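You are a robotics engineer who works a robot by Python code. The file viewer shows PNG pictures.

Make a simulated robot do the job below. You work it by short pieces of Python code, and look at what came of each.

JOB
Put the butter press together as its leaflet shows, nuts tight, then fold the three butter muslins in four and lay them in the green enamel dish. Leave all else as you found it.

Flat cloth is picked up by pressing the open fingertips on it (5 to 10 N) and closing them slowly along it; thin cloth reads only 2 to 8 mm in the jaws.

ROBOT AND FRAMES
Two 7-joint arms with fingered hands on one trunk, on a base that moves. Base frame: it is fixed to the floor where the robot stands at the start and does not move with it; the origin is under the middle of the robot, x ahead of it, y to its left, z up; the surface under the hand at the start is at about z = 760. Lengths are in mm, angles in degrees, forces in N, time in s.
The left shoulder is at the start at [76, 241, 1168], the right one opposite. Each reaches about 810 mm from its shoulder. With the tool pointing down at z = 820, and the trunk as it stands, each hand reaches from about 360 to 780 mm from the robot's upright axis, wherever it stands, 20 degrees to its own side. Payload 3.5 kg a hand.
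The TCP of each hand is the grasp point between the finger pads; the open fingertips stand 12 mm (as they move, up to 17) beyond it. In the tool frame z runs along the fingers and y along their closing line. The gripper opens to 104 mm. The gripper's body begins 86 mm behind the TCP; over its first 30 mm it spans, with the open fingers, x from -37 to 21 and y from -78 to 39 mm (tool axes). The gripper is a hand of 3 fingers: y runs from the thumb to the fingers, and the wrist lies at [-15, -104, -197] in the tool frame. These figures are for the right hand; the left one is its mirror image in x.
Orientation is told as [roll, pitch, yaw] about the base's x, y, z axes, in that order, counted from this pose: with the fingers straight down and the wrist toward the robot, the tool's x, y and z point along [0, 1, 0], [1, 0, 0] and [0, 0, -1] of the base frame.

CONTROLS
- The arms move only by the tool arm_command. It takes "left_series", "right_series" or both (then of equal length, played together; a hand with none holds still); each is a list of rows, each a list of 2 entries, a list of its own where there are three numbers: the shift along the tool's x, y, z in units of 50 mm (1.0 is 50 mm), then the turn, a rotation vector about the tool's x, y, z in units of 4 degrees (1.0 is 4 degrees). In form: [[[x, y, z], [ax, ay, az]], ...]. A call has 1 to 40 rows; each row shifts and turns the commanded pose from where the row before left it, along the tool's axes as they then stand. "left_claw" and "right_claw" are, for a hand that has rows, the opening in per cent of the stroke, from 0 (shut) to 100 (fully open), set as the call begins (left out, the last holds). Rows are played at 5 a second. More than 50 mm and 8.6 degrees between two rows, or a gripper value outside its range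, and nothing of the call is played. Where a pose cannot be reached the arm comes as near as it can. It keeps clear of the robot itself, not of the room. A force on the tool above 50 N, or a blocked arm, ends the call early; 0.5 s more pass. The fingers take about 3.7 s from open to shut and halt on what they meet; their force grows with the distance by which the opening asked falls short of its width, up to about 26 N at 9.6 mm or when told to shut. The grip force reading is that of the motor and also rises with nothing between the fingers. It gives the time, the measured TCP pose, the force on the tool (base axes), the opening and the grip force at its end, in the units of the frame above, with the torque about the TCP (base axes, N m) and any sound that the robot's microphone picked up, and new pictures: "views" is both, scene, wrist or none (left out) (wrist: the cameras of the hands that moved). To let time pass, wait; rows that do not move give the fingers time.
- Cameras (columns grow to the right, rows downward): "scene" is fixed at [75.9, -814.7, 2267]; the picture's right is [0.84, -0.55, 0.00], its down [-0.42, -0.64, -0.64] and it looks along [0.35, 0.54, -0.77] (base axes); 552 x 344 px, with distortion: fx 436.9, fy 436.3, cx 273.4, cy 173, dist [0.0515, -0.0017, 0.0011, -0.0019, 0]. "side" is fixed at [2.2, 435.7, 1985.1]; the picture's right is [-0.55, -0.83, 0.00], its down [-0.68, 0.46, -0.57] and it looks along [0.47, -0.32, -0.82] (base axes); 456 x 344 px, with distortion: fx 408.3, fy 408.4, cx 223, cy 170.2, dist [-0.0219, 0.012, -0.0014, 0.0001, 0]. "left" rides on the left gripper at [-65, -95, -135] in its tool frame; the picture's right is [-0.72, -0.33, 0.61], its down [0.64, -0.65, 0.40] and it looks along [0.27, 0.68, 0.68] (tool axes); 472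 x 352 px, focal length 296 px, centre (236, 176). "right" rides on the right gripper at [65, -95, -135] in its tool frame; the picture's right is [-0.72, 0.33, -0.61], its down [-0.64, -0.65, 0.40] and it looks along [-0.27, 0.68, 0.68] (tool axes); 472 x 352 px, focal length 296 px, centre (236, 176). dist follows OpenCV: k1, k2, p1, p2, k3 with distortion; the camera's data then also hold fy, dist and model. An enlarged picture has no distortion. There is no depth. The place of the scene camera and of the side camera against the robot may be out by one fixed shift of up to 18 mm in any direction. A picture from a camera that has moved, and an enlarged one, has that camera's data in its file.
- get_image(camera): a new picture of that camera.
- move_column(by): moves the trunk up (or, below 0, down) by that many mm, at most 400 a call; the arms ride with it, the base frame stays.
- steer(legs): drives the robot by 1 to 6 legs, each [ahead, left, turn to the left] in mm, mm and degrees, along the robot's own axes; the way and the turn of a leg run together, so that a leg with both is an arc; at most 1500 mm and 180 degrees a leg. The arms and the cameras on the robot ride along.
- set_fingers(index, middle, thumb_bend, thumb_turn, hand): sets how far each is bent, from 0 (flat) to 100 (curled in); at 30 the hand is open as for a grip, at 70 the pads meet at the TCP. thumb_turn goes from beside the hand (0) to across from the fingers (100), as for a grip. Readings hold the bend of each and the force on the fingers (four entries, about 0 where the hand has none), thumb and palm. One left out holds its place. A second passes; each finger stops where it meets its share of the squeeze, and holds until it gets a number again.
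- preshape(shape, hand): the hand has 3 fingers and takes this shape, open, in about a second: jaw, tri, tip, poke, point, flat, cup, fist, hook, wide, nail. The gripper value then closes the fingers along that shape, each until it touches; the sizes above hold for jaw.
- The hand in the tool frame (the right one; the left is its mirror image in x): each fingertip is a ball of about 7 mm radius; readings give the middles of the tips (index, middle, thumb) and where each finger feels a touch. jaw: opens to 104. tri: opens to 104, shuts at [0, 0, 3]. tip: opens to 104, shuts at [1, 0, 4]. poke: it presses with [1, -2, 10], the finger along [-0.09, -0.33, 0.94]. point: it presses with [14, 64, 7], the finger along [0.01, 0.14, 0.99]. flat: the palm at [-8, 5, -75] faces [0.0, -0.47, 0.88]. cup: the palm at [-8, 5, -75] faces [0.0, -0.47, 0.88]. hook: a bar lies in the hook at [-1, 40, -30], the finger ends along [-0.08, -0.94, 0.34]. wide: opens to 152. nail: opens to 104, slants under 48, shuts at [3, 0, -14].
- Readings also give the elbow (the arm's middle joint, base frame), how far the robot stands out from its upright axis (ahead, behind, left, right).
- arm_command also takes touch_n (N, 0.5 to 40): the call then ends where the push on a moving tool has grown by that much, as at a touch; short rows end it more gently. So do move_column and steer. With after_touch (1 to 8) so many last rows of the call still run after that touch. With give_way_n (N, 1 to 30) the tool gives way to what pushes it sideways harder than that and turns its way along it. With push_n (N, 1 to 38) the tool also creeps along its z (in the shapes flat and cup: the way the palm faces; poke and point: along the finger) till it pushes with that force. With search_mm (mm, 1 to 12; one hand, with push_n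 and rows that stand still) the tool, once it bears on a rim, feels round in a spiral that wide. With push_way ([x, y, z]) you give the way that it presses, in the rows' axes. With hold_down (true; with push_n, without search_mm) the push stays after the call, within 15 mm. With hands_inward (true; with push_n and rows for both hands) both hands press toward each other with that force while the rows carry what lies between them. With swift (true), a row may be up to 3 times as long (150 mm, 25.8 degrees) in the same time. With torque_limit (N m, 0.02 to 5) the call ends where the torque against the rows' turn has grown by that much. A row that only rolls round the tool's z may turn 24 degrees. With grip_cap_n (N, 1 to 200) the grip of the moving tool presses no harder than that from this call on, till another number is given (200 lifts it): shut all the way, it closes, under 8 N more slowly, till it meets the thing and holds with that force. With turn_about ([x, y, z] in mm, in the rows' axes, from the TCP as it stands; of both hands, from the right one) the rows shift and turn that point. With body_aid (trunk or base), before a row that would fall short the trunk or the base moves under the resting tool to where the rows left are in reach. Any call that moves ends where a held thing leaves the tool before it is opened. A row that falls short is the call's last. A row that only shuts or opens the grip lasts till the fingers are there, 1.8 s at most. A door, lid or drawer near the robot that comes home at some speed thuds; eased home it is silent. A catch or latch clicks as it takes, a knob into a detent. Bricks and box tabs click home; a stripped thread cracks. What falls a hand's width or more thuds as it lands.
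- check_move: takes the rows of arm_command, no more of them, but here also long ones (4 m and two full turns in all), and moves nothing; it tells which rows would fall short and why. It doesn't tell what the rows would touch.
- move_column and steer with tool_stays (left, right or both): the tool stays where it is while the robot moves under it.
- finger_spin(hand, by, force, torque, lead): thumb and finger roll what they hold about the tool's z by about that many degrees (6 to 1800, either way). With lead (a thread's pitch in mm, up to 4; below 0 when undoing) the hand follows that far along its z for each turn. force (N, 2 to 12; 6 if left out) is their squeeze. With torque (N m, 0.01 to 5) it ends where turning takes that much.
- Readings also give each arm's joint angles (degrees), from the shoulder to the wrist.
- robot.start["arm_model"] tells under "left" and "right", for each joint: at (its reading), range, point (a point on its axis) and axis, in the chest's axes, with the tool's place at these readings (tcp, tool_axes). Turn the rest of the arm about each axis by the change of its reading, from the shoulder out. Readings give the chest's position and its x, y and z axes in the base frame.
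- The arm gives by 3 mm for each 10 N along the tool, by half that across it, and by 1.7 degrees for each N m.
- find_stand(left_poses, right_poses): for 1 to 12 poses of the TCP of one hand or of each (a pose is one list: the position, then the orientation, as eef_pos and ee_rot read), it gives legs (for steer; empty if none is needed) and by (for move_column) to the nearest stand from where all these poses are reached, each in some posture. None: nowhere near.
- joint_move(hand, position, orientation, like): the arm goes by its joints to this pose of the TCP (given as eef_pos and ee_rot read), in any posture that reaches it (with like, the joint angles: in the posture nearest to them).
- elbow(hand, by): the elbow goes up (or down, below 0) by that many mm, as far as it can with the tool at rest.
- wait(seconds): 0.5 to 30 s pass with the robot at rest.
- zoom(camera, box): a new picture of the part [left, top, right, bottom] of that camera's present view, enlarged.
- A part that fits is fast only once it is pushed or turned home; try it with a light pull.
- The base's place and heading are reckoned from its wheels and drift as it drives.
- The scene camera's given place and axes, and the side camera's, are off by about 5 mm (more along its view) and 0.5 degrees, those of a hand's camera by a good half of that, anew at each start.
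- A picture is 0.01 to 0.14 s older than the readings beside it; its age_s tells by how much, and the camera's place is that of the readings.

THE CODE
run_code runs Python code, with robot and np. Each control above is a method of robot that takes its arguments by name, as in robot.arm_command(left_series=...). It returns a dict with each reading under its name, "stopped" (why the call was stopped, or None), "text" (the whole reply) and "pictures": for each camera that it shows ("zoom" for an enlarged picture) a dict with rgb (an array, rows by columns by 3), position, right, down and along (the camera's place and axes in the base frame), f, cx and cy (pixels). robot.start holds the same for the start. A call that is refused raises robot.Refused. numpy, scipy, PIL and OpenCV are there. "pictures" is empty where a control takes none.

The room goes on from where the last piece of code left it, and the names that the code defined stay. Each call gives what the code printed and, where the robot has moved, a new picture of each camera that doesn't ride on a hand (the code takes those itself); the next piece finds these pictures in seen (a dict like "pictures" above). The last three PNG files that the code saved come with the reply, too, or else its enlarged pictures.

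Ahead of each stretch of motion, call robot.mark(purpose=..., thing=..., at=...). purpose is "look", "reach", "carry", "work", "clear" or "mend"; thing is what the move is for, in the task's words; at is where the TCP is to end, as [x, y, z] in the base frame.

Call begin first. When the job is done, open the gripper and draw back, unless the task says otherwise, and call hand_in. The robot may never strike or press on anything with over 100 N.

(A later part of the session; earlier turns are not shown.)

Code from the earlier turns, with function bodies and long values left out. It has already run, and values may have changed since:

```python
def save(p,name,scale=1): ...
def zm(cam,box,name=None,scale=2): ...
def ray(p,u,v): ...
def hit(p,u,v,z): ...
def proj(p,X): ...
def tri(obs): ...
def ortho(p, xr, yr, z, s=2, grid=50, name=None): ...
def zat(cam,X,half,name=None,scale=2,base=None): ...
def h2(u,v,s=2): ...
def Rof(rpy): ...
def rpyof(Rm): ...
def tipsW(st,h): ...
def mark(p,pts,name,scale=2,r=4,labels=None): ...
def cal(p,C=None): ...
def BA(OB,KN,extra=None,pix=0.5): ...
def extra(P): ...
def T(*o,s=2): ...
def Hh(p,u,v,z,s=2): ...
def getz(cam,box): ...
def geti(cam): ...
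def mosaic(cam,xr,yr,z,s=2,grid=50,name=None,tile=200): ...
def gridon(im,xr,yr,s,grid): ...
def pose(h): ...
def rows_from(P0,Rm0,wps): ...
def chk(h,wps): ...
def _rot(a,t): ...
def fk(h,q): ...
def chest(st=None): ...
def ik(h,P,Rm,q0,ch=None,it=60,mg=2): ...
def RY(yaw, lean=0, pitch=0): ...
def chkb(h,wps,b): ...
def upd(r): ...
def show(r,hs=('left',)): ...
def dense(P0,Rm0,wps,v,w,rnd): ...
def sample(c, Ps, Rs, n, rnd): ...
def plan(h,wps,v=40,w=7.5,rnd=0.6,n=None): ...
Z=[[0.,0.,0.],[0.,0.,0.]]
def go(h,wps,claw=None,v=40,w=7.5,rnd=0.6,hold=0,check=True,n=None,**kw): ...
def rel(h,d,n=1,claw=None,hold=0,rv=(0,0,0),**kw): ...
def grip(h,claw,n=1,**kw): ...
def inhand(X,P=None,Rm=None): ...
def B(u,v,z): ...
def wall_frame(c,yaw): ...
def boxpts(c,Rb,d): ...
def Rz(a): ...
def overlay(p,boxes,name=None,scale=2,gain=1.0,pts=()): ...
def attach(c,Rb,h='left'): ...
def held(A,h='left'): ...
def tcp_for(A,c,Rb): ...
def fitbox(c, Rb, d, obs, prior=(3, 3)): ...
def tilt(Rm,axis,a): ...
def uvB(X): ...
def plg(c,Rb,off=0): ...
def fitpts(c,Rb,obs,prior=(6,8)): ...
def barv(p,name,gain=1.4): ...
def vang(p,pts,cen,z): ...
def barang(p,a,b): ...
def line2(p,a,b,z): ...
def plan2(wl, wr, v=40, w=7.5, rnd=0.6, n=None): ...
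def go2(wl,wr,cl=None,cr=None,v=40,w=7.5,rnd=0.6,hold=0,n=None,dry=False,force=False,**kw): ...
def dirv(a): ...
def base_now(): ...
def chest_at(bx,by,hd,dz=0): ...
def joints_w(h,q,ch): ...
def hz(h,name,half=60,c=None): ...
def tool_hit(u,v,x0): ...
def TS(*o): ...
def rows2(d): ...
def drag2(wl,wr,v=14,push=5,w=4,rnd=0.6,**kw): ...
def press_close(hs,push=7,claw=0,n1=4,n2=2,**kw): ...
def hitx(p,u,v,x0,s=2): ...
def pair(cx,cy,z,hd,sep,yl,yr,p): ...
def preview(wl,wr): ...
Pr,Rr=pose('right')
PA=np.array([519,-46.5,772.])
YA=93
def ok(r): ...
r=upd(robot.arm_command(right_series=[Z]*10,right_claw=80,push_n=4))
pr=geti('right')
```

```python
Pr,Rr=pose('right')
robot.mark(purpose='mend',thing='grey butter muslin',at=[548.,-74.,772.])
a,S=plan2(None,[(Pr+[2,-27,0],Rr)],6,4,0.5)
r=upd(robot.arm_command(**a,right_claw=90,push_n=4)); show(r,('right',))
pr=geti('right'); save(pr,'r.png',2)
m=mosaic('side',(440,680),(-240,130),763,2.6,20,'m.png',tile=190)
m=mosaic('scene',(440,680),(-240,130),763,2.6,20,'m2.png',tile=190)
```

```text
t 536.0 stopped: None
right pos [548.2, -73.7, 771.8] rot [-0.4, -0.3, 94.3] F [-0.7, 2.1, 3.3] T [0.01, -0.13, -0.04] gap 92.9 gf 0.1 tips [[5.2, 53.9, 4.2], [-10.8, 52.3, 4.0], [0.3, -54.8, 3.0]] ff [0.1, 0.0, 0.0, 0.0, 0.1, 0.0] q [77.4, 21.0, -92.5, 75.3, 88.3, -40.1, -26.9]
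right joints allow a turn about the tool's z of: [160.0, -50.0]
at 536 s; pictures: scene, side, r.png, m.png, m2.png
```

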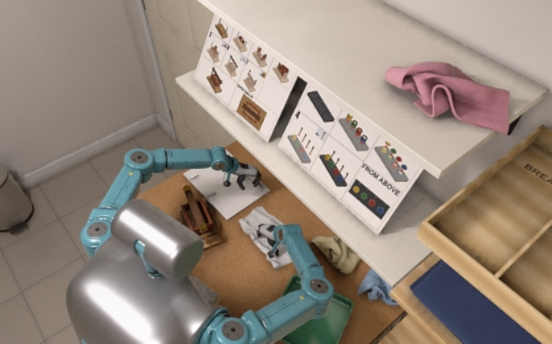

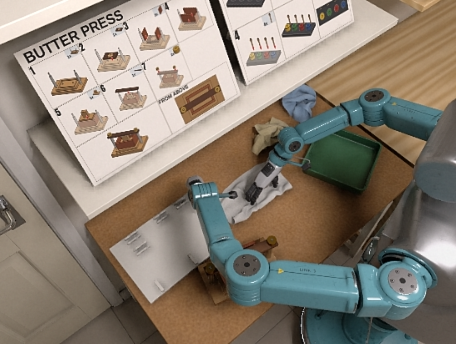

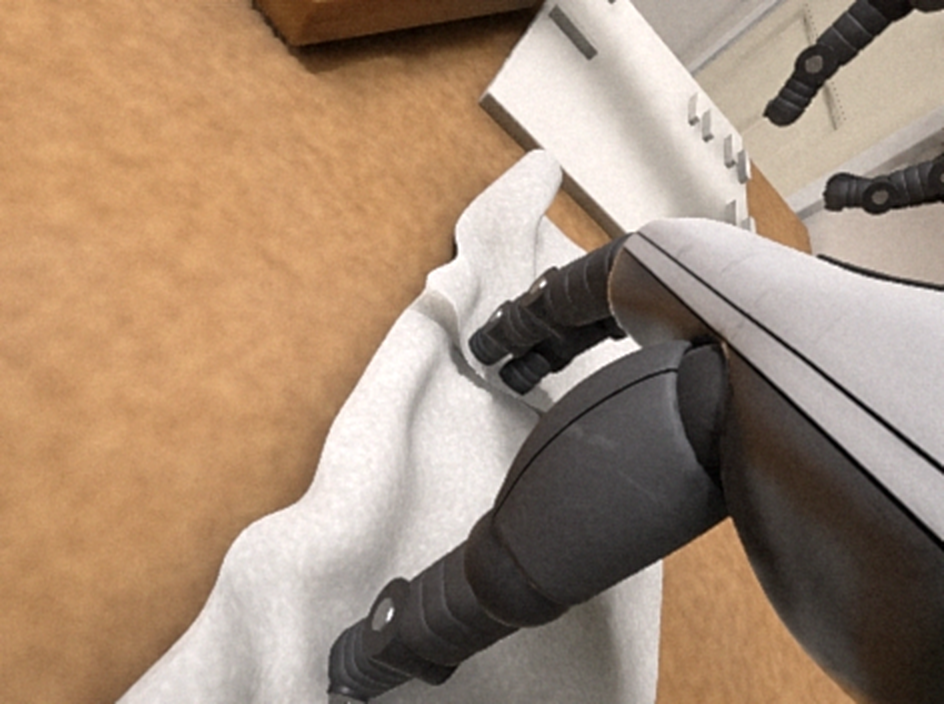

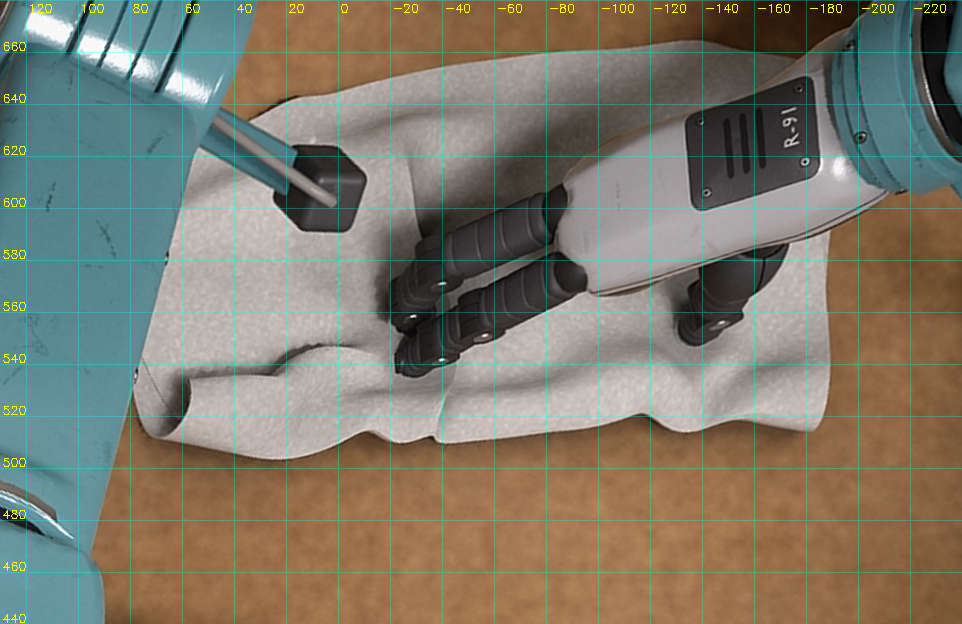

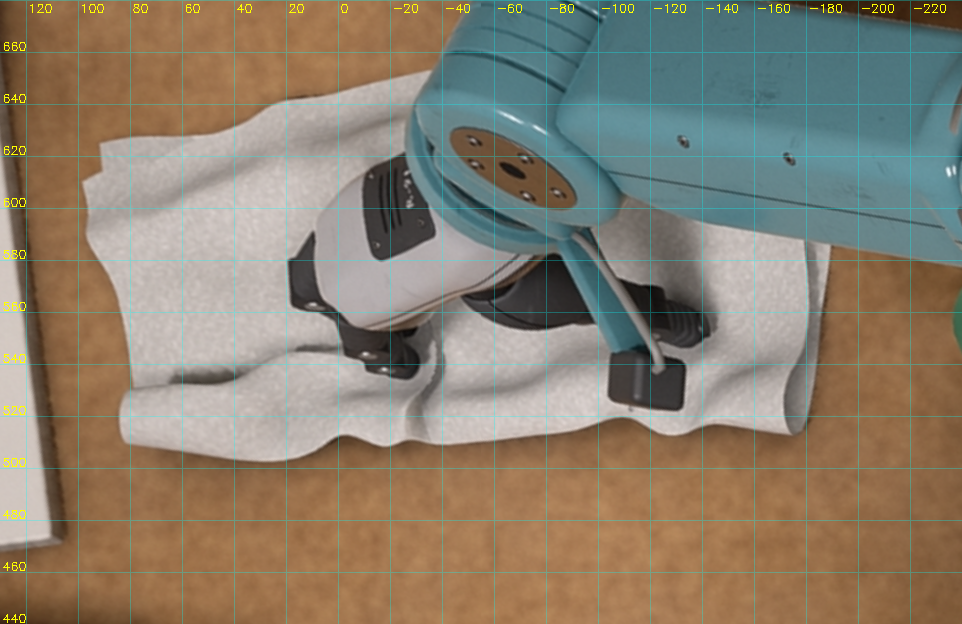

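```python
Pr,Rr=pose('right')
PA=np.array([519,-47,772.]); YA=93
robot.mark(purpose='reach',thing='grey butter muslin',at=[float(v) for v in PA])
r=ok(go('right',[(Pr+[0,0,24],Rr),(PA+[8,-6,34],RY(YA)),(PA+[0,0,24],RY(YA)),(PA+[0,0,6],RY(YA))],v=12,rnd=0.6))
r=ok(upd(robot.arm_command(right_series=[Z]*4,push_n=6))); show(r,('right',))
pr=geti('right'); save(pr,'r.png',2)
m=mosaic('side',(440,680),(-240,130),763,2.6,20,'m.png',tile=190)
m=mosaic('scene',(440,680),(-240,130),763,2.6,20,'m2.png',tile=190)
```

```text
t 538.5 stopped: None
right pos [519.4, -47.8, 775.3] rot [0.0, 0.2, 93.2] F [0.1, 0.2, 0.2] T [-0.04, 0.0, 0.03] gap 93.4 gf 0.1 tips [[5.2, 53.9, 4.2], [-10.8, 52.3, 4.0], [0.3, -54.8, 3.0]] ff [0.0, 0.1, 0.0, 0.1, 0.0, 0.0] q [77.8, 17.6, -93.8, 78.1, 80.9, -40.1, -15.4]
right joints allow a turn about the tool's z of: [150.0, -50.0]
t 539.9 stopped: None
right pos [519.8, -47.5, 771.9] rot [-0.2, -0.3, 93.0] F [0.3, -1.1, 5.9] T [0.14, -0.1, -0.06] gap 92.7 gf 0.1 tips [[5.2, 53.9, 4.2], [-10.8, 52.3, 4.0], [0.3, -54.8, 3.0]] ff [0.0, 0.1, 0.1, 0.0, 0.1, 0.0] q [77.2, 17.7, -93.7, 77.8, 80.6, -39.2, -15.7]
left_mean force: [0.09, -0.27, -0.42] | right_mean force: [0.0, -0.22, 3.65] | right joints allow a turn about the tool's z of: [140.0, -50.0]
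at 540 s; pictures: scene, side, r.png, m.png, m2.png
```

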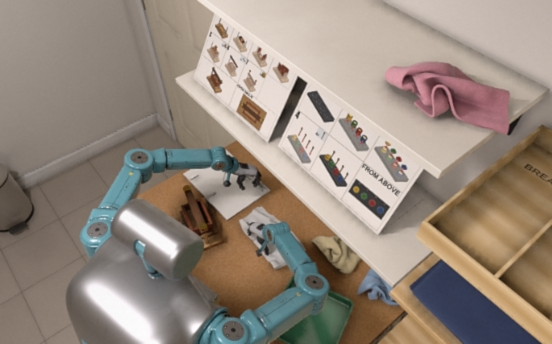

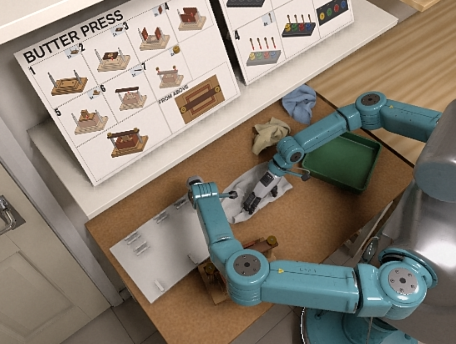

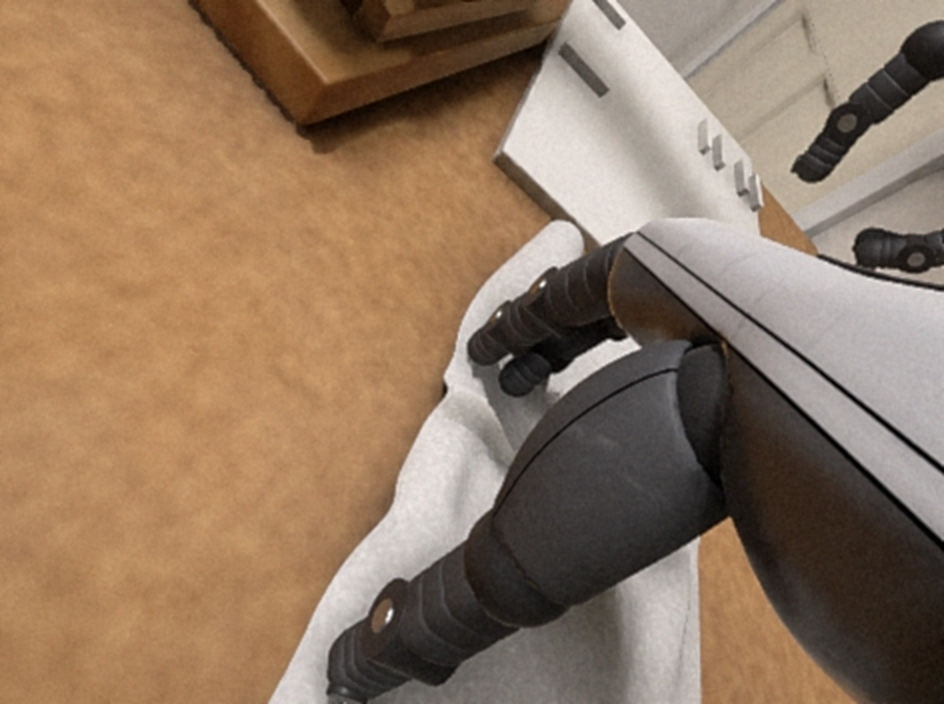

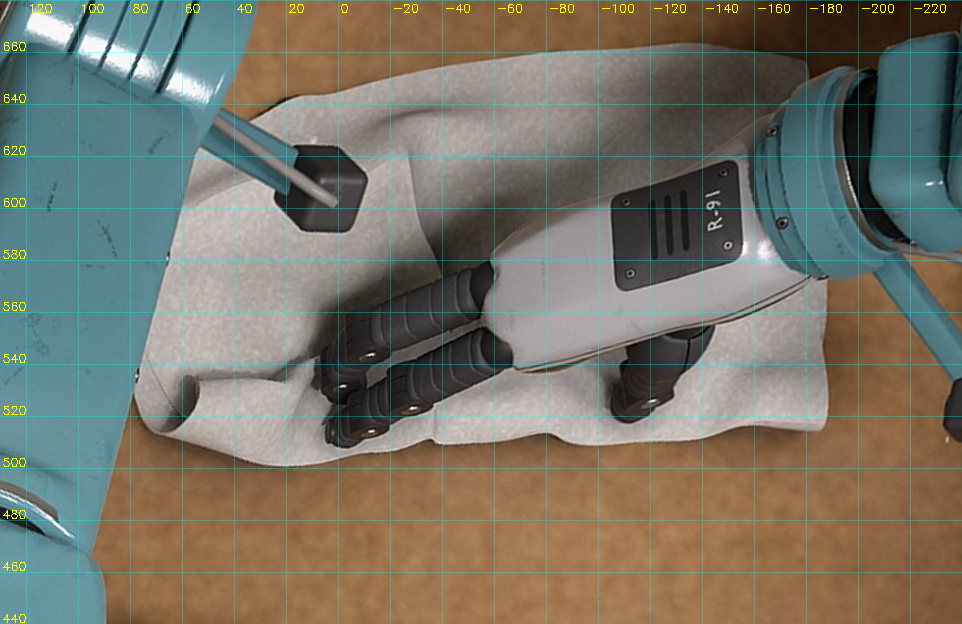

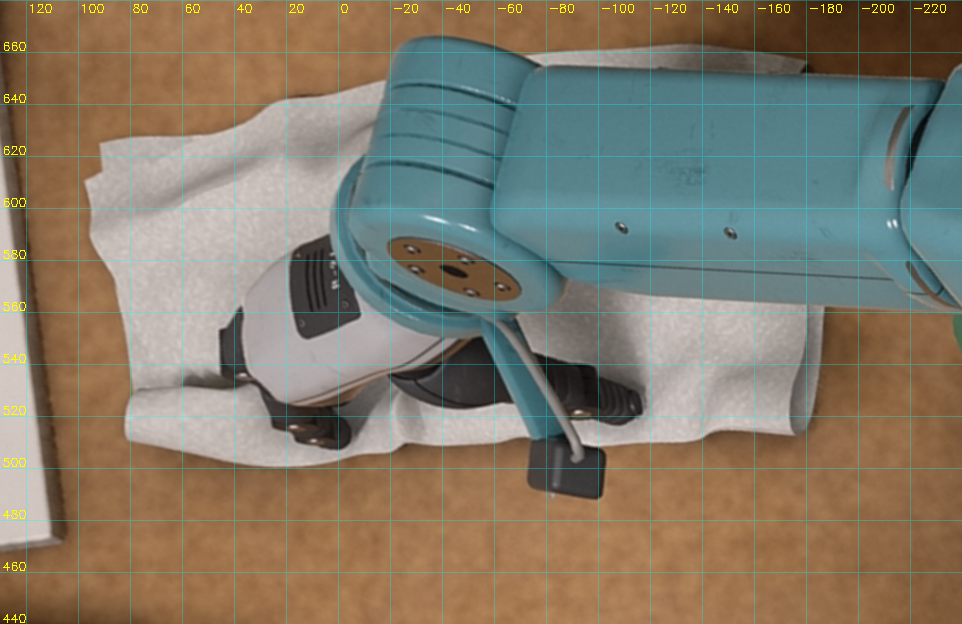

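```python
r=upd(robot.arm_command(right_series=[Z]*4,right_claw=0,push_n=4)); show(r,('right',))
pr=geti('right'); save(pr,'r.png',2)
m=mosaic('side',(440,680),(-240,130),763,2.6,20,'m.png',tile=190)
m=mosaic('scene',(440,680),(-240,130),763,2.6,20,'m2.png',tile=190)
```

```text
t 545.2 stopped: None
right pos [520.3, -47.4, 773.7] rot [-0.1, 0.2, 93.1] F [0.9, 0.5, 2.9] T [-0.03, -0.07, -0.03] gap 5.6 gf 26.3 tips [[10.1, 6.2, 2.3], [-9.9, 9.6, 2.5], [-1.2, -4.0, 0.8]] ff [0.1, 0.0, 0.1, 0.0, 0.0, 0.0] q [77.6, 17.5, -93.6, 77.7, 80.7, -39.9, -15.6]
left_mean force: [0.05, -0.32, -0.47] | right_mean force: [-0.44, -1.75, 4.21] | right joints allow a turn about the tool's z of: [150.0, -50.0]
at 545 s; pictures: scene, side, r.png, m.png, m2.png
```

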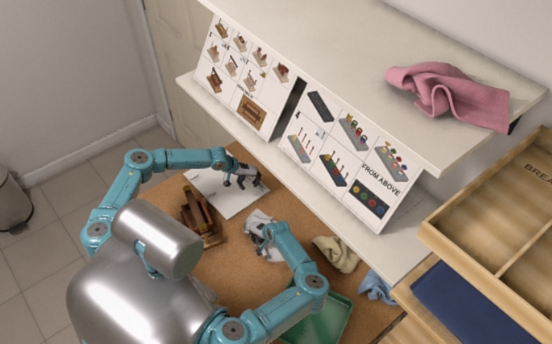

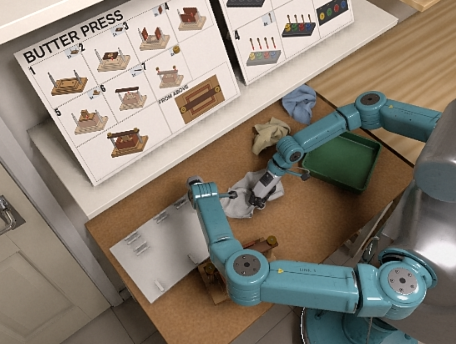

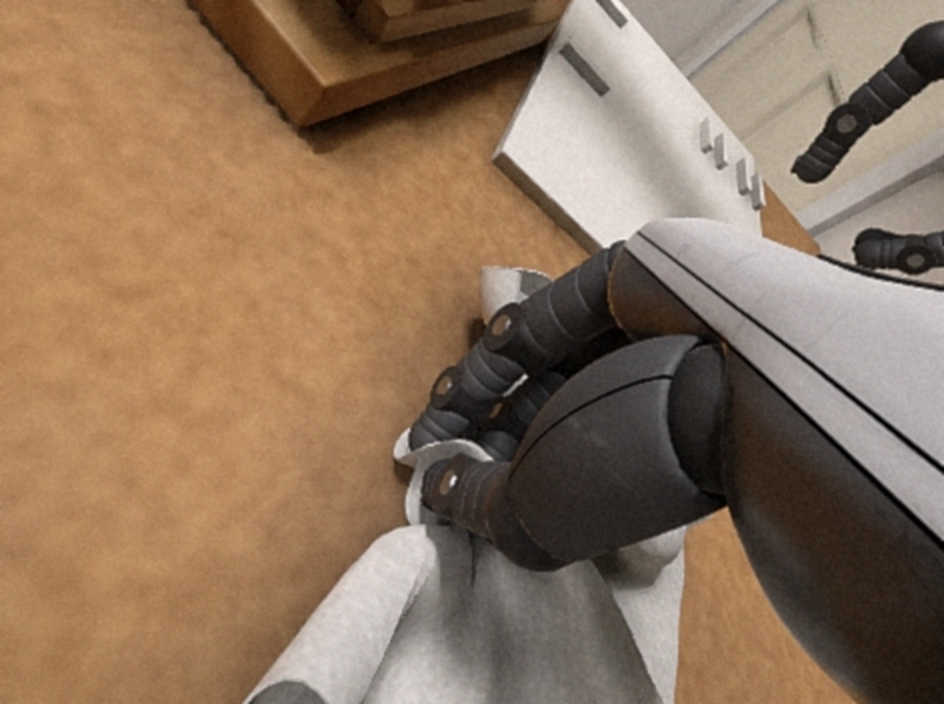

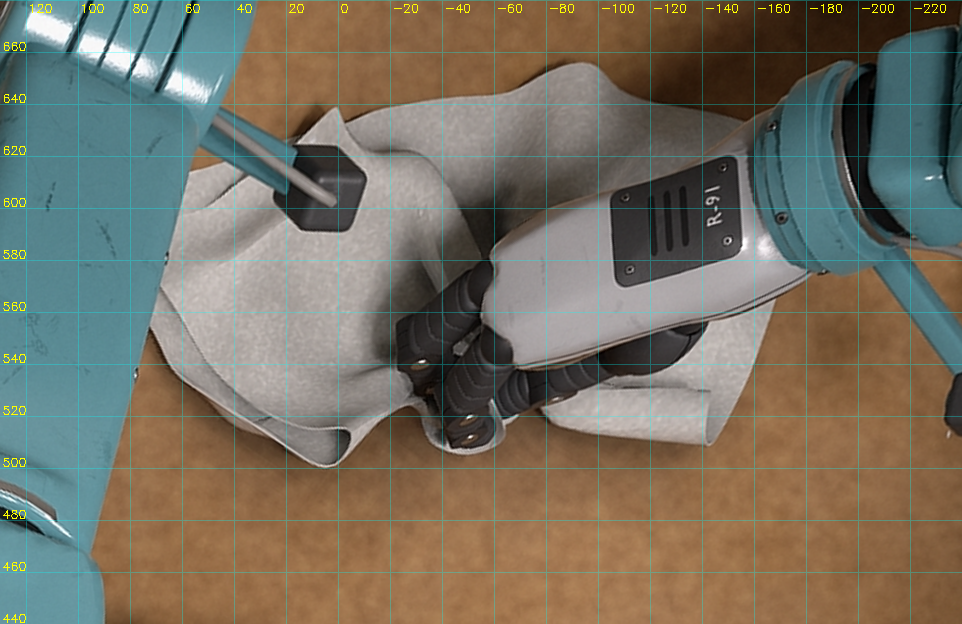

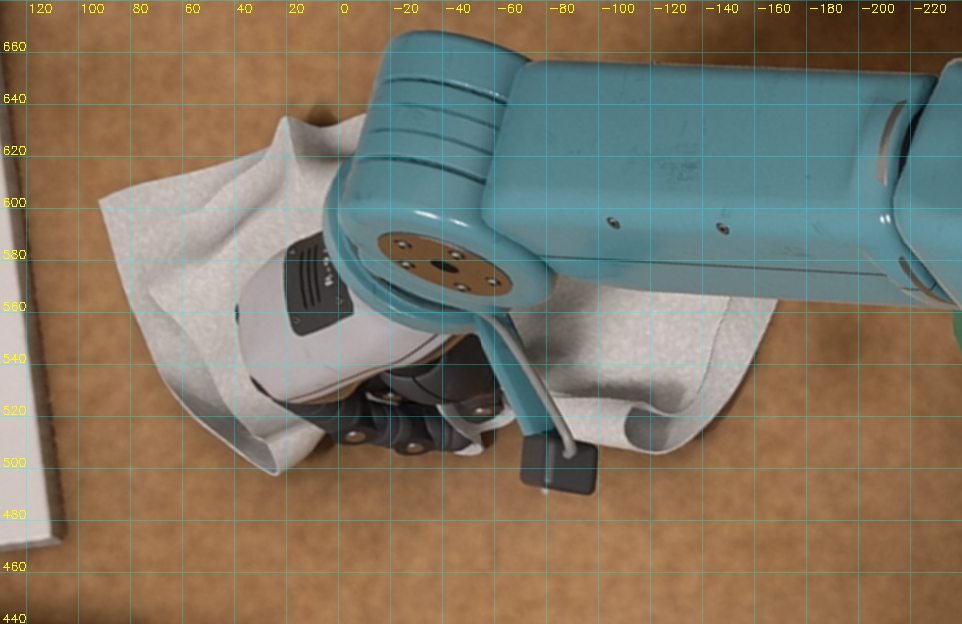

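```python
Pr,Rr=pose('right')
robot.mark(purpose='work',thing='grey butter muslin',at=[535.,-47.,860.])
r=ok(go('right',[(Pr+[1,0,24],Rr),(np.array([535,-47,860.]),Rr)],v=[9,16],rnd=0.6))
pr=geti('right'); save(pr,'r.png',2)
zc=zat('scene',np.array([560,-45,800.]),42,'zc.png'); zc['cam']='scene'
zs=zat('side',np.array([560,-45,800.]),46,'zs.png'); zs['cam']='side'
```

```text
t 547.8 stopped: None
right pos [534.0, -47.5, 858.5] rot [0.0, 0.2, 93.1] F [-0.8, -0.3, -0.9] T [0.1, -0.11, -0.06] gap 2.5 gf 25.9 tips [[5.9, 6.7, 2.8], [-10.8, 11.6, 5.2], [-5.5, -1.0, 0.4]] ff [0.0, 0.1, 0.1, 0.1, 0.1, 0.0] q [85.0, 20.0, -88.6, 83.1, 84.8, -48.9, -13.3]
right joints allow a turn about the tool's z of: [160.0, -60.0]
at 548 s; pictures: scene, side, r.png, zc.png, zs.png
```

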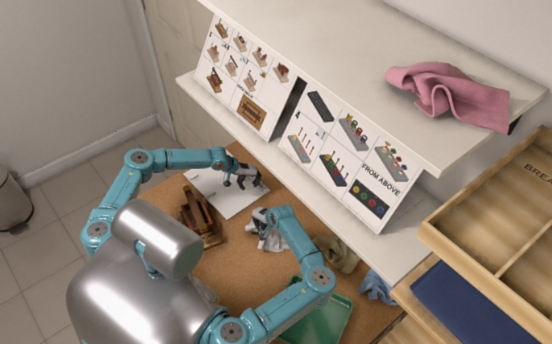

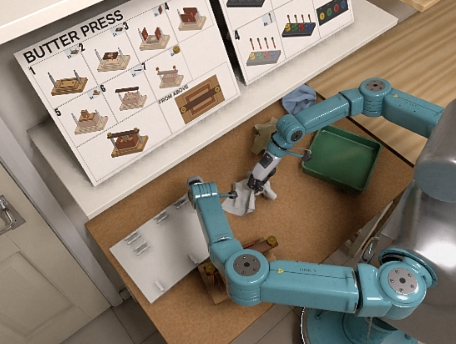

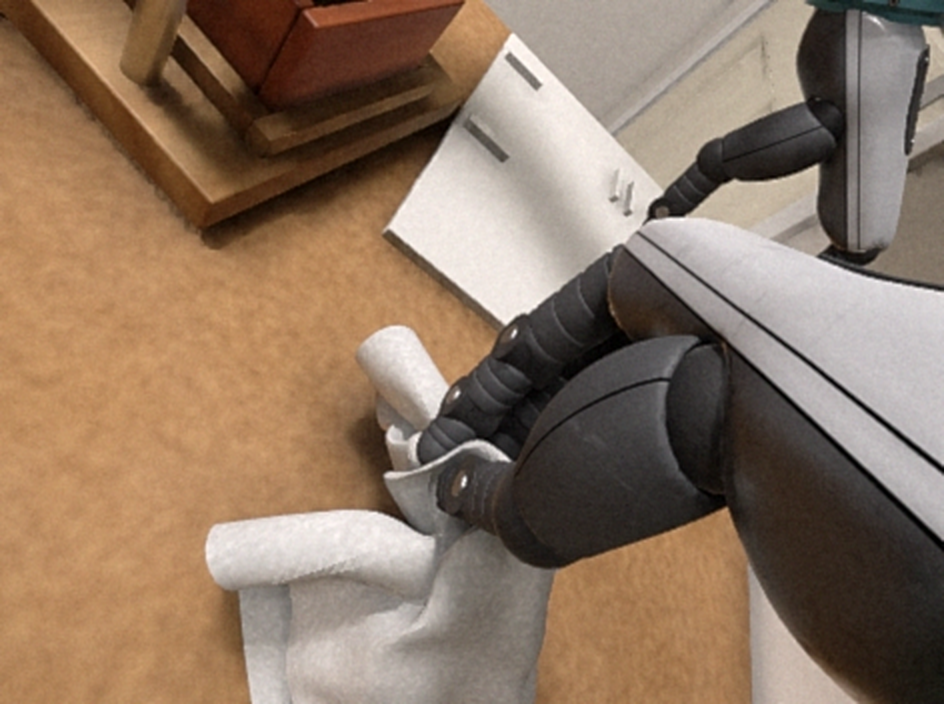

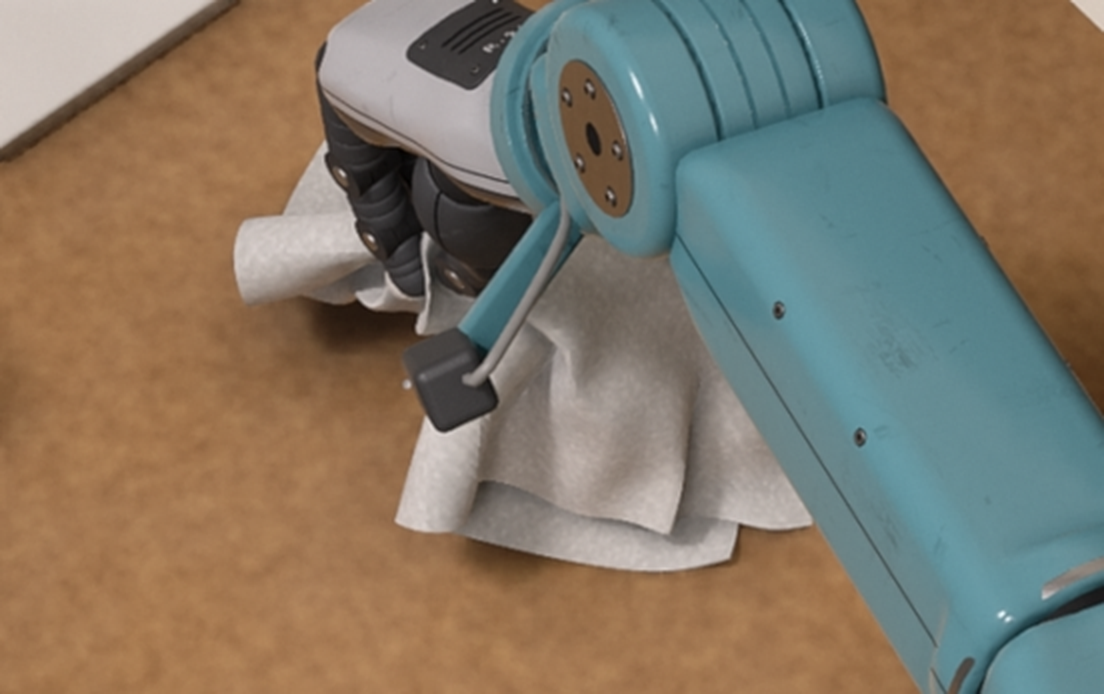

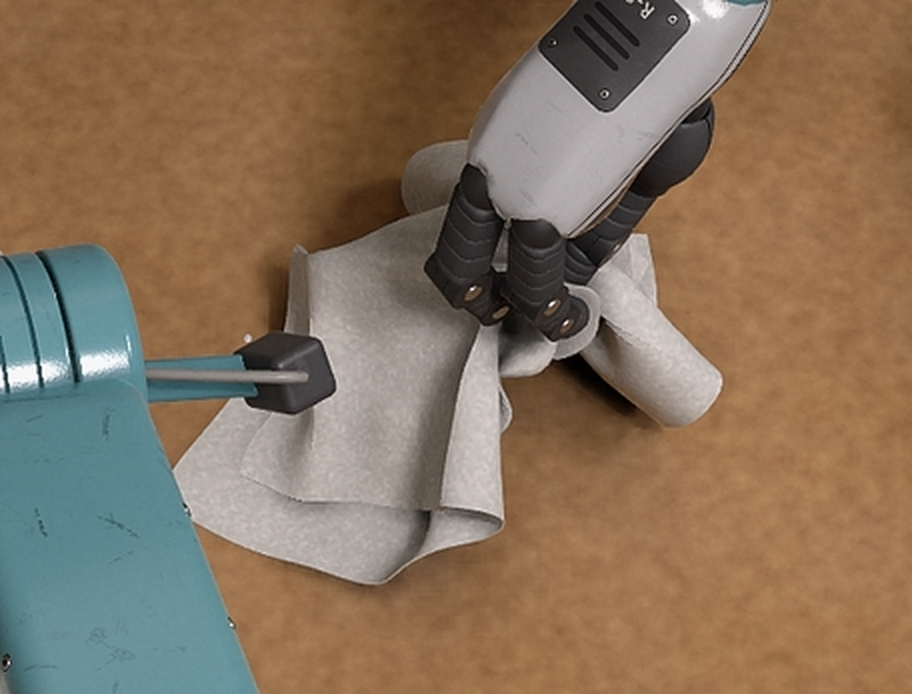

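```python
Pr,Rr=pose('right')
robot.mark(purpose='mend',thing='grey butter muslin',at=[505.,-47.,773.])
r=ok(go('right',[(np.array([515,-47,815.]),Rr),(np.array([503,-47,780.]),Rr)],v=[16,11],rnd=0.6))
r=ok(upd(robot.arm_command(right_series=[Z]*3,push_n=5))); show(r,('right',))
r=upd(robot.arm_command(right_series=[Z]*10,right_claw=100,push_n=5)); show(r,('right',))
pr=geti('right'); save(pr,'r.png',2)
m=mosaic('side',(420,680),(-240,130),763,2.6,20,'m.png',tile=190)
m=mosaic('scene',(420,680),(-240,130),763,2.6,20,'m2.png',tile=190)
```

```text
t 550.2 stopped: None
right pos [502.8, -46.4, 781.4] rot [-0.1, 0.0, 93.2] F [0.1, 0.5, 4.2] T [-0.06, 0.0, 0.04] gap 2.5 gf 26.0 tips [[5.9, 6.7, 2.8], [-12.2, 11.4, 4.6], [-5.5, -1.0, 0.4]] ff [0.0, 0.0, 0.1, 0.0, 0.1, 0.1] q [77.6, 18.3, -93.5, 82.6, 76.3, -40.8, -9.8]
right joints allow a turn about the tool's z of: [150.0, -60.0]
t 551.4 stopped: None
right pos [502.9, -46.6, 780.9] rot [-0.2, 0.0, 93.2] F [-0.3, 0.8, 4.9] T [-0.05, -0.1, 0.02] gap 2.5 gf 25.9 tips [[5.9, 6.7, 2.8], [-12.2, 11.4, 4.6], [-5.5, -1.0, 0.4]] ff [0.0, 0.0, 0.1, 0.1, 0.0, 0.0] q [77.5, 18.4, -93.5, 82.6, 76.2, -40.7, -9.8]
left_mean force: [0.02, -0.41, -0.45] | right_mean force: [-0.13, 0.48, 4.24] | right joints allow a turn about the tool's z of: [150.0, -60.0]
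t 554.6 stopped: None
right pos [503.4, -46.9, 772.1] rot [-0.1, -0.2, 93.2] F [-0.5, 0.3, 3.6] T [0.16, -0.11, 0.02] gap 103.0 gf 0.0 tips [[5.7, 55.8, 4.2], [-11.2, 58.2, 4.2], [0.2, -60.1, 1.7]] ff [0.1, 0.1, 0.0, 0.0, 0.0, 0.0] q [76.5, 18.1, -93.6, 81.4, 76.2, -39.8, -10.9]
left_mean force: [0.06, -0.39, -0.47] | right_mean force: [-0.36, 0.67, 2.12] | right joints allow a turn about the tool's z of: [150.0, -60.0]
at 555 s; pictures: scene, side, r.png, m.png, m2.png
```

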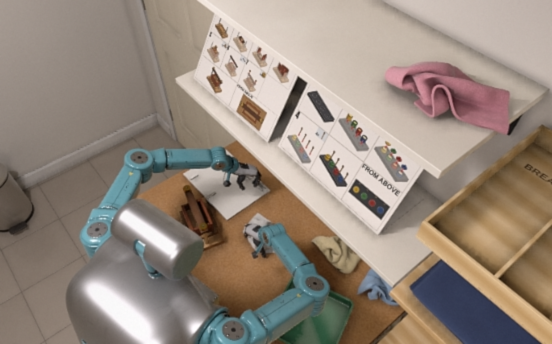

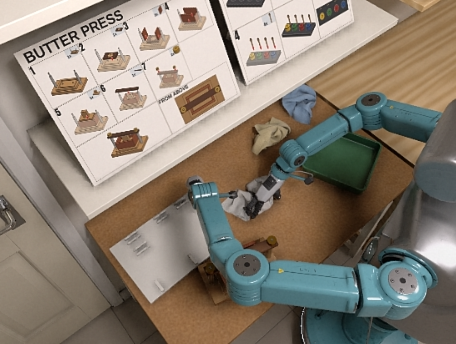

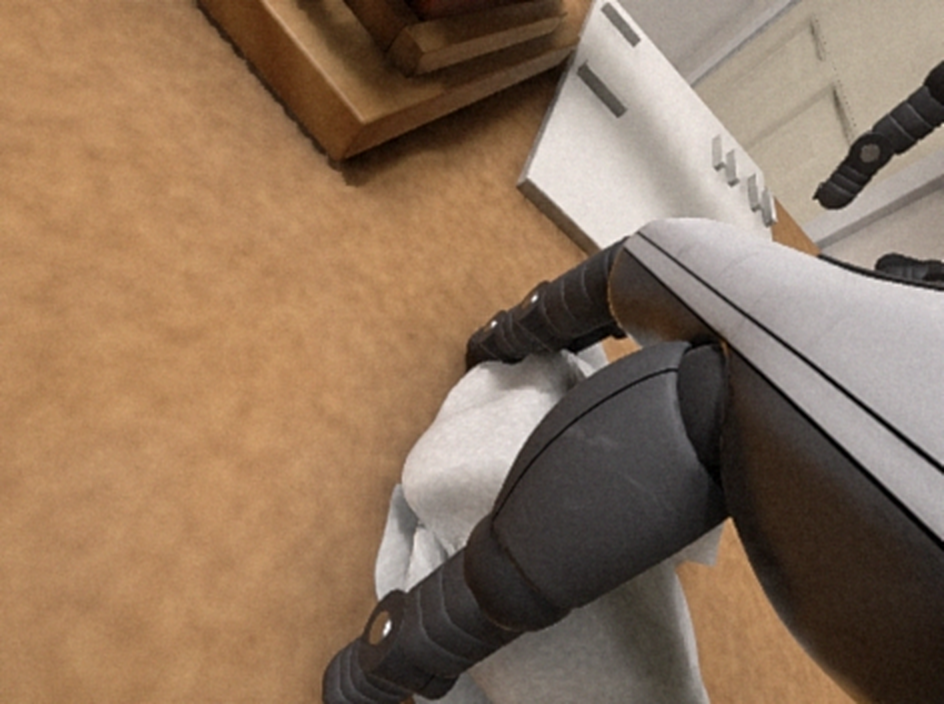

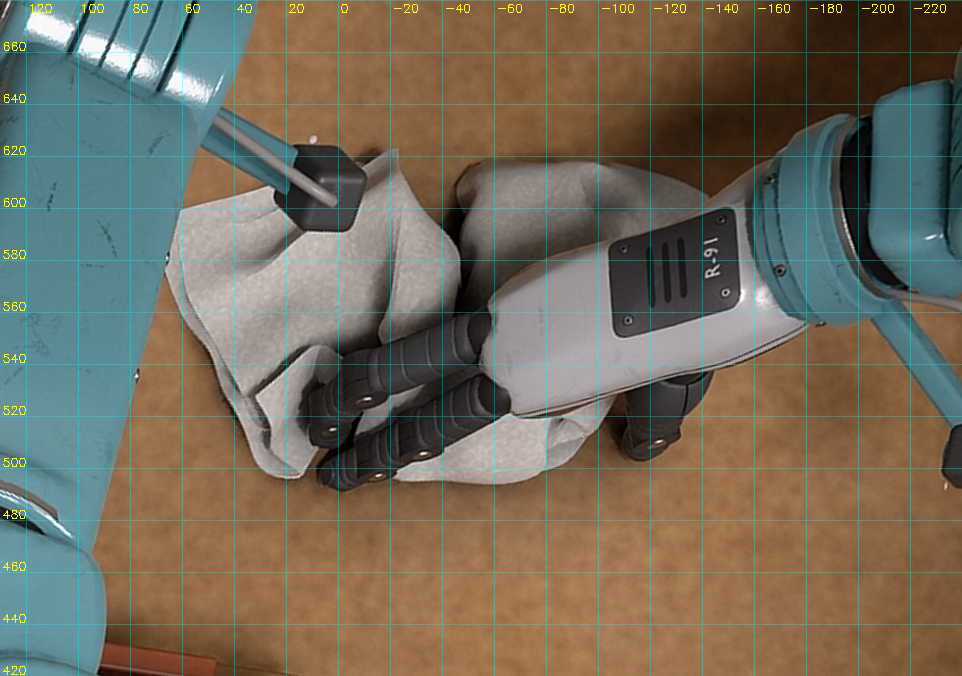

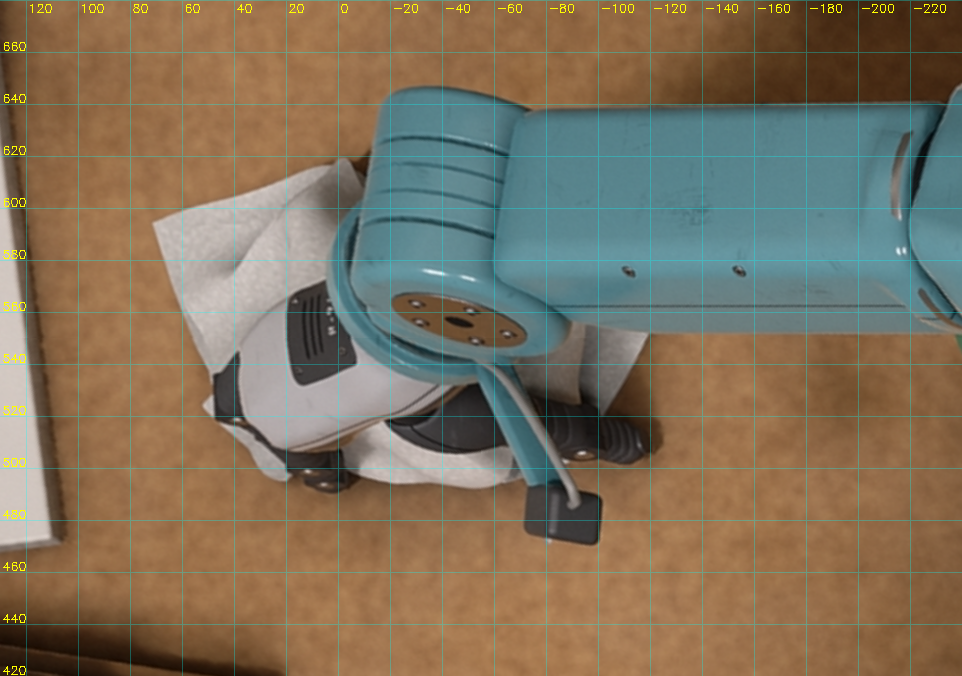

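```python
Pr,Rr=pose('right'); print(Pr)
robot.mark(purpose='mend',thing='grey butter muslin',at=[530.,-175.,865.])
r=ok(go('right',[(Pr+[-4,0,58],Rr),(np.array([505,-110,865.]),RY(72)),(np.array([525,-178,868.]),RY(45))],v=[14,24,22],rnd=0.7))
pr=geti('right'); save(pr,'r.png',2)
m=mosaic('side',(440,680),(-200,130),763,2.9,20,'m.png',tile=170)
m=mosaic('scene',(440,680),(-200,130),763,2.9,20,'m2.png',tile=170)
```

```text
[503.4 -46.9 772.1]
t 557.9 stopped: None
right pos [524.2, -177.6, 867.7] rot [-0.2, 0.3, 44.9] F [-0.3, 0.3, 0.2] T [-0.07, -0.03, -0.02] gap 102.8 gf 0.0 tips [[5.7, 55.8, 4.2], [-11.2, 58.2, 4.2], [0.2, -60.1, 1.7]] ff [0.0, 0.0, 0.1, 0.0, 0.1, 0.0] q [79.2, 42.3, -86.4, 121.8, 40.8, -68.8, 59.8]
right joints allow a turn about the tool's z of: [120.0, -210.0]
at 558 s; pictures: scene, side, r.png, m.png, m2.png
```

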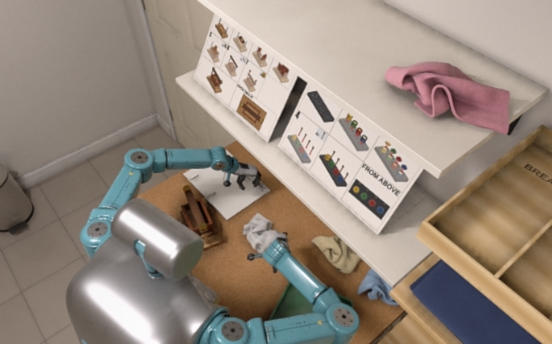

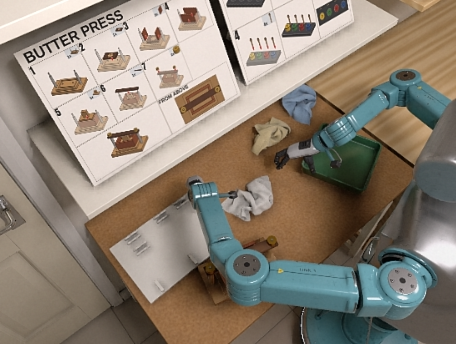

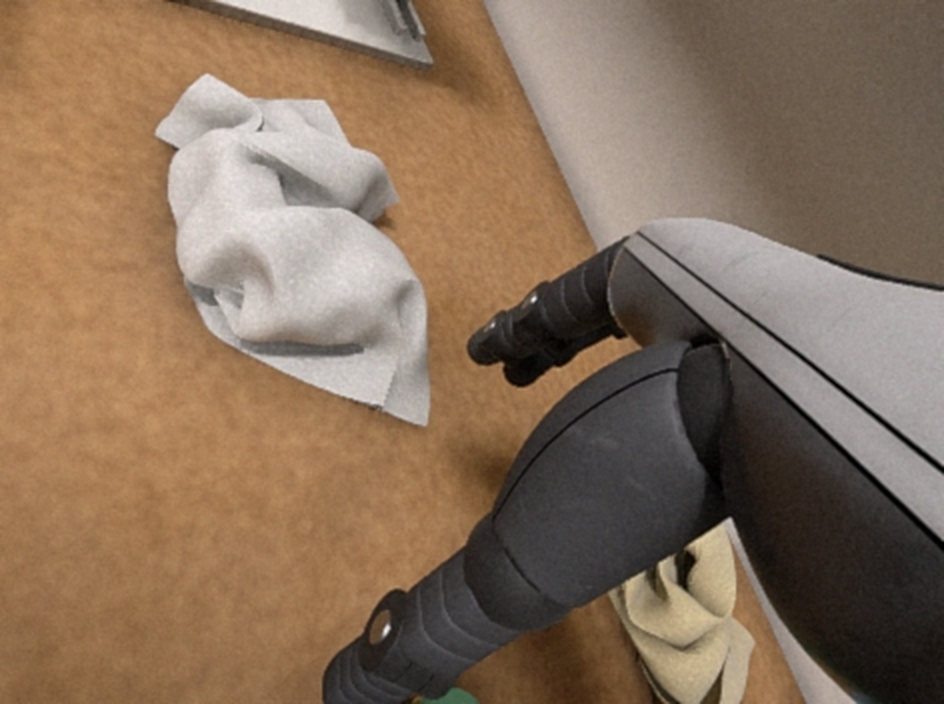

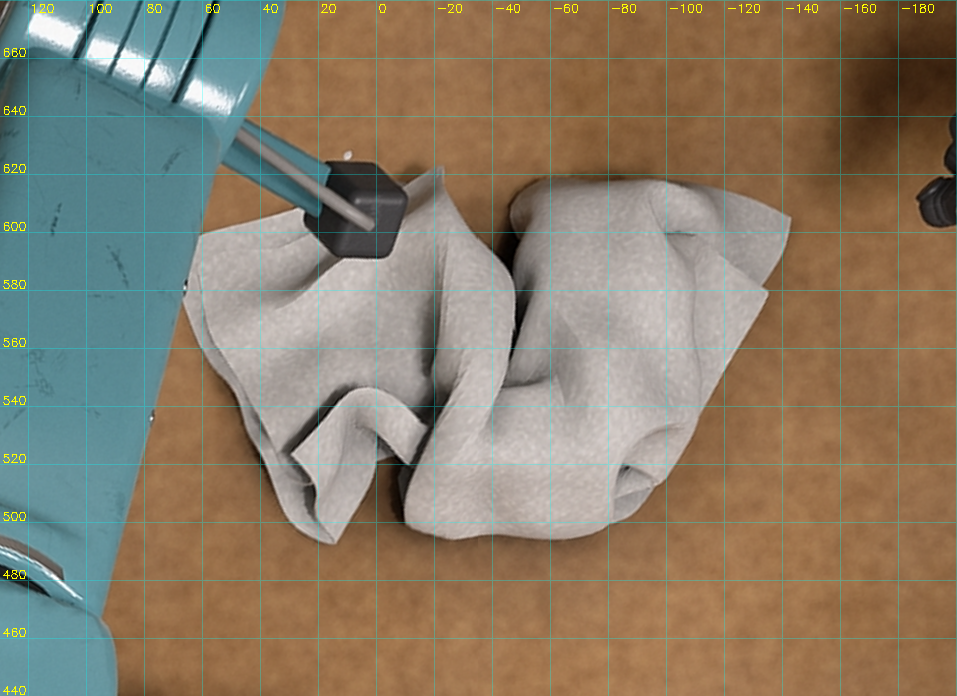

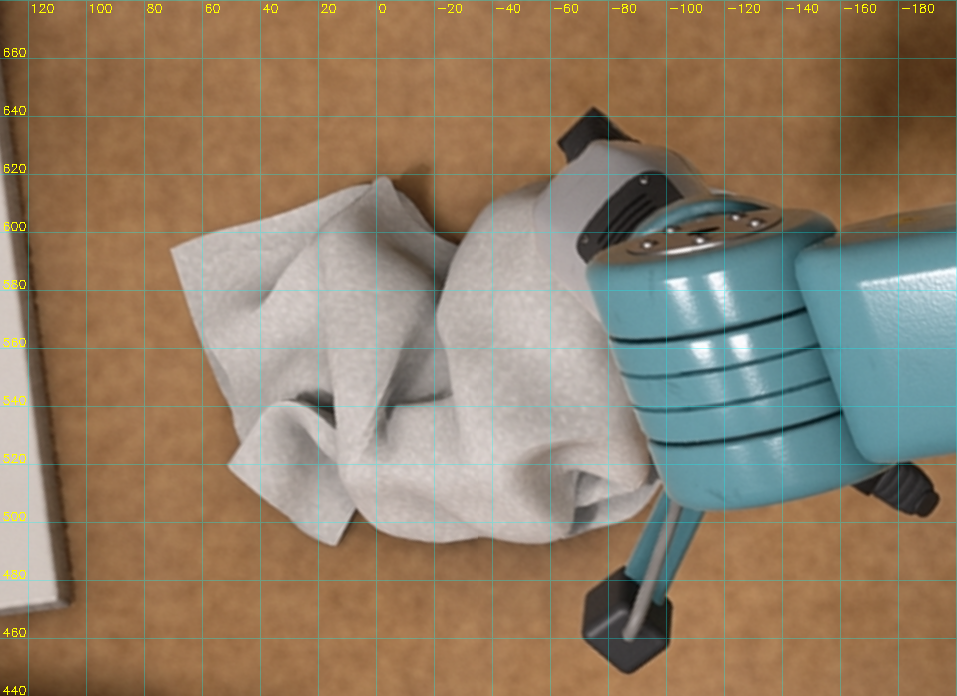

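```python
zr=hz('right','zr.png',45,c=[580,-115,768])
zl=hz('left','zl.png',70,c=[570,55,768])
z3=zat('side',np.array([580,-115,770.]),18,'z3.png'); z3['cam']='side'
```

```text
at 558 s; pictures: zr.png, zl.png, z3.png
```

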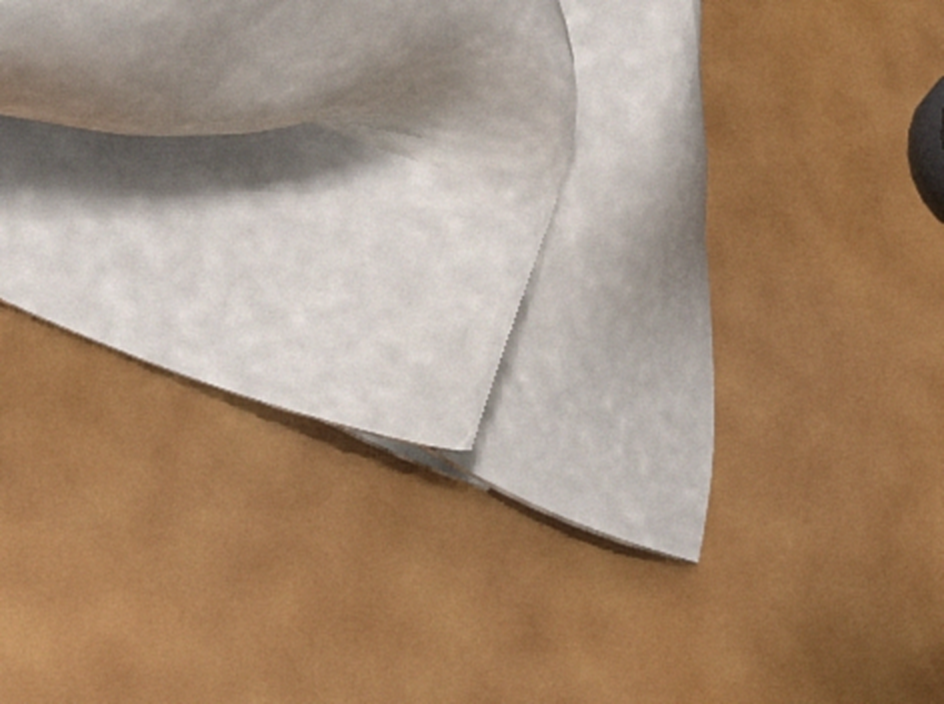

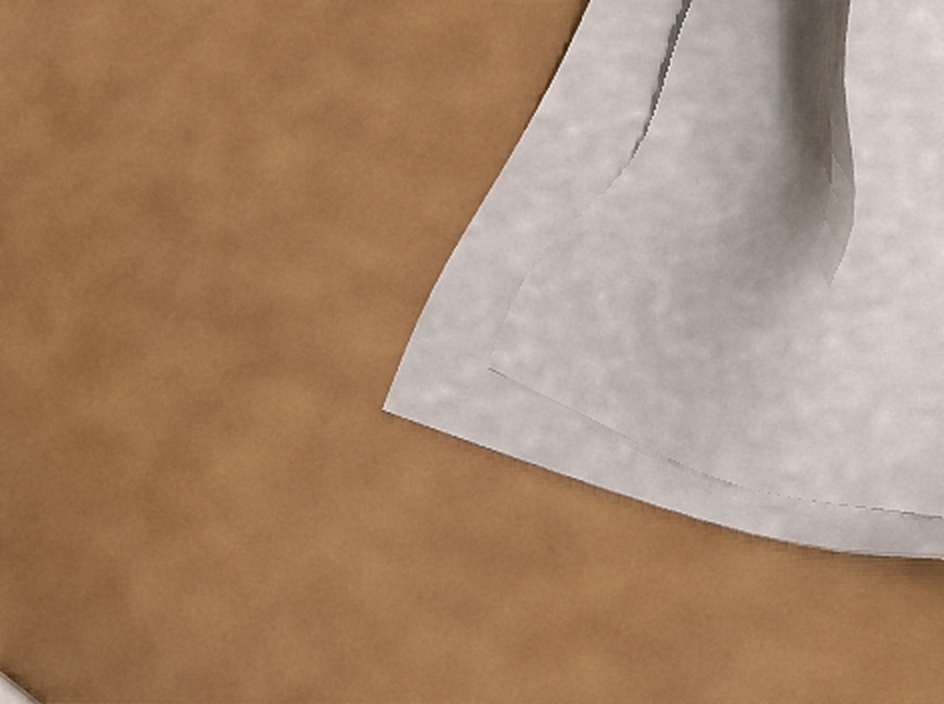

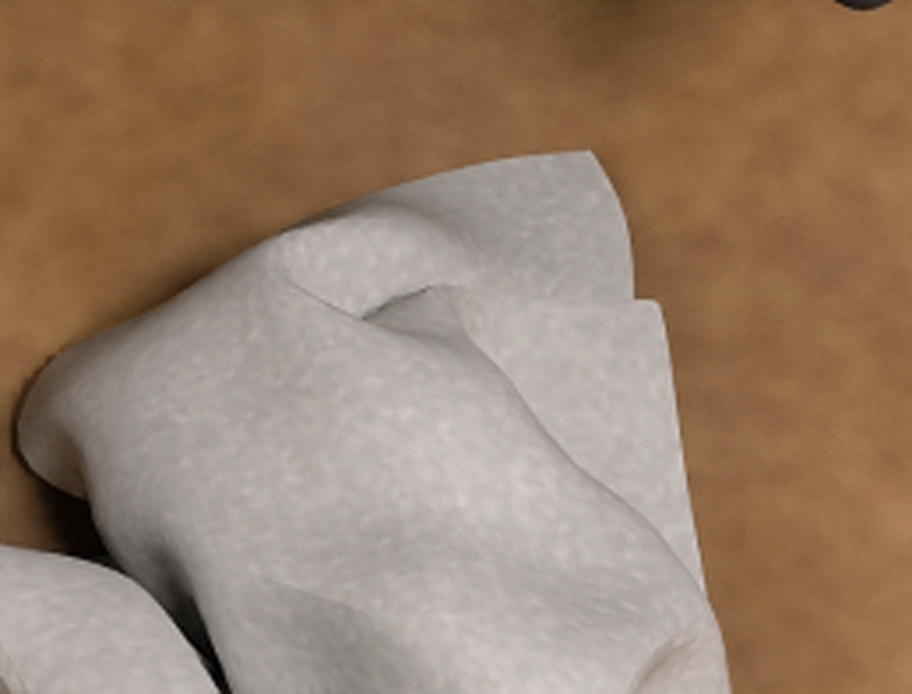

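```python
pl=geti('left'); save(pl,'l.png',2)
z2=zat('scene',np.array([520,10,775.]),18,'z2.png'); z2['cam']='scene'
z3=zat('side',np.array([520,-30,775.]),28,'z3.png'); z3['cam']='side'
zr=hz('right','zr.png',80,c=[520,-30,775])
```

```text
at 558 s; pictures: z2.png, z3.png, zr.png
```

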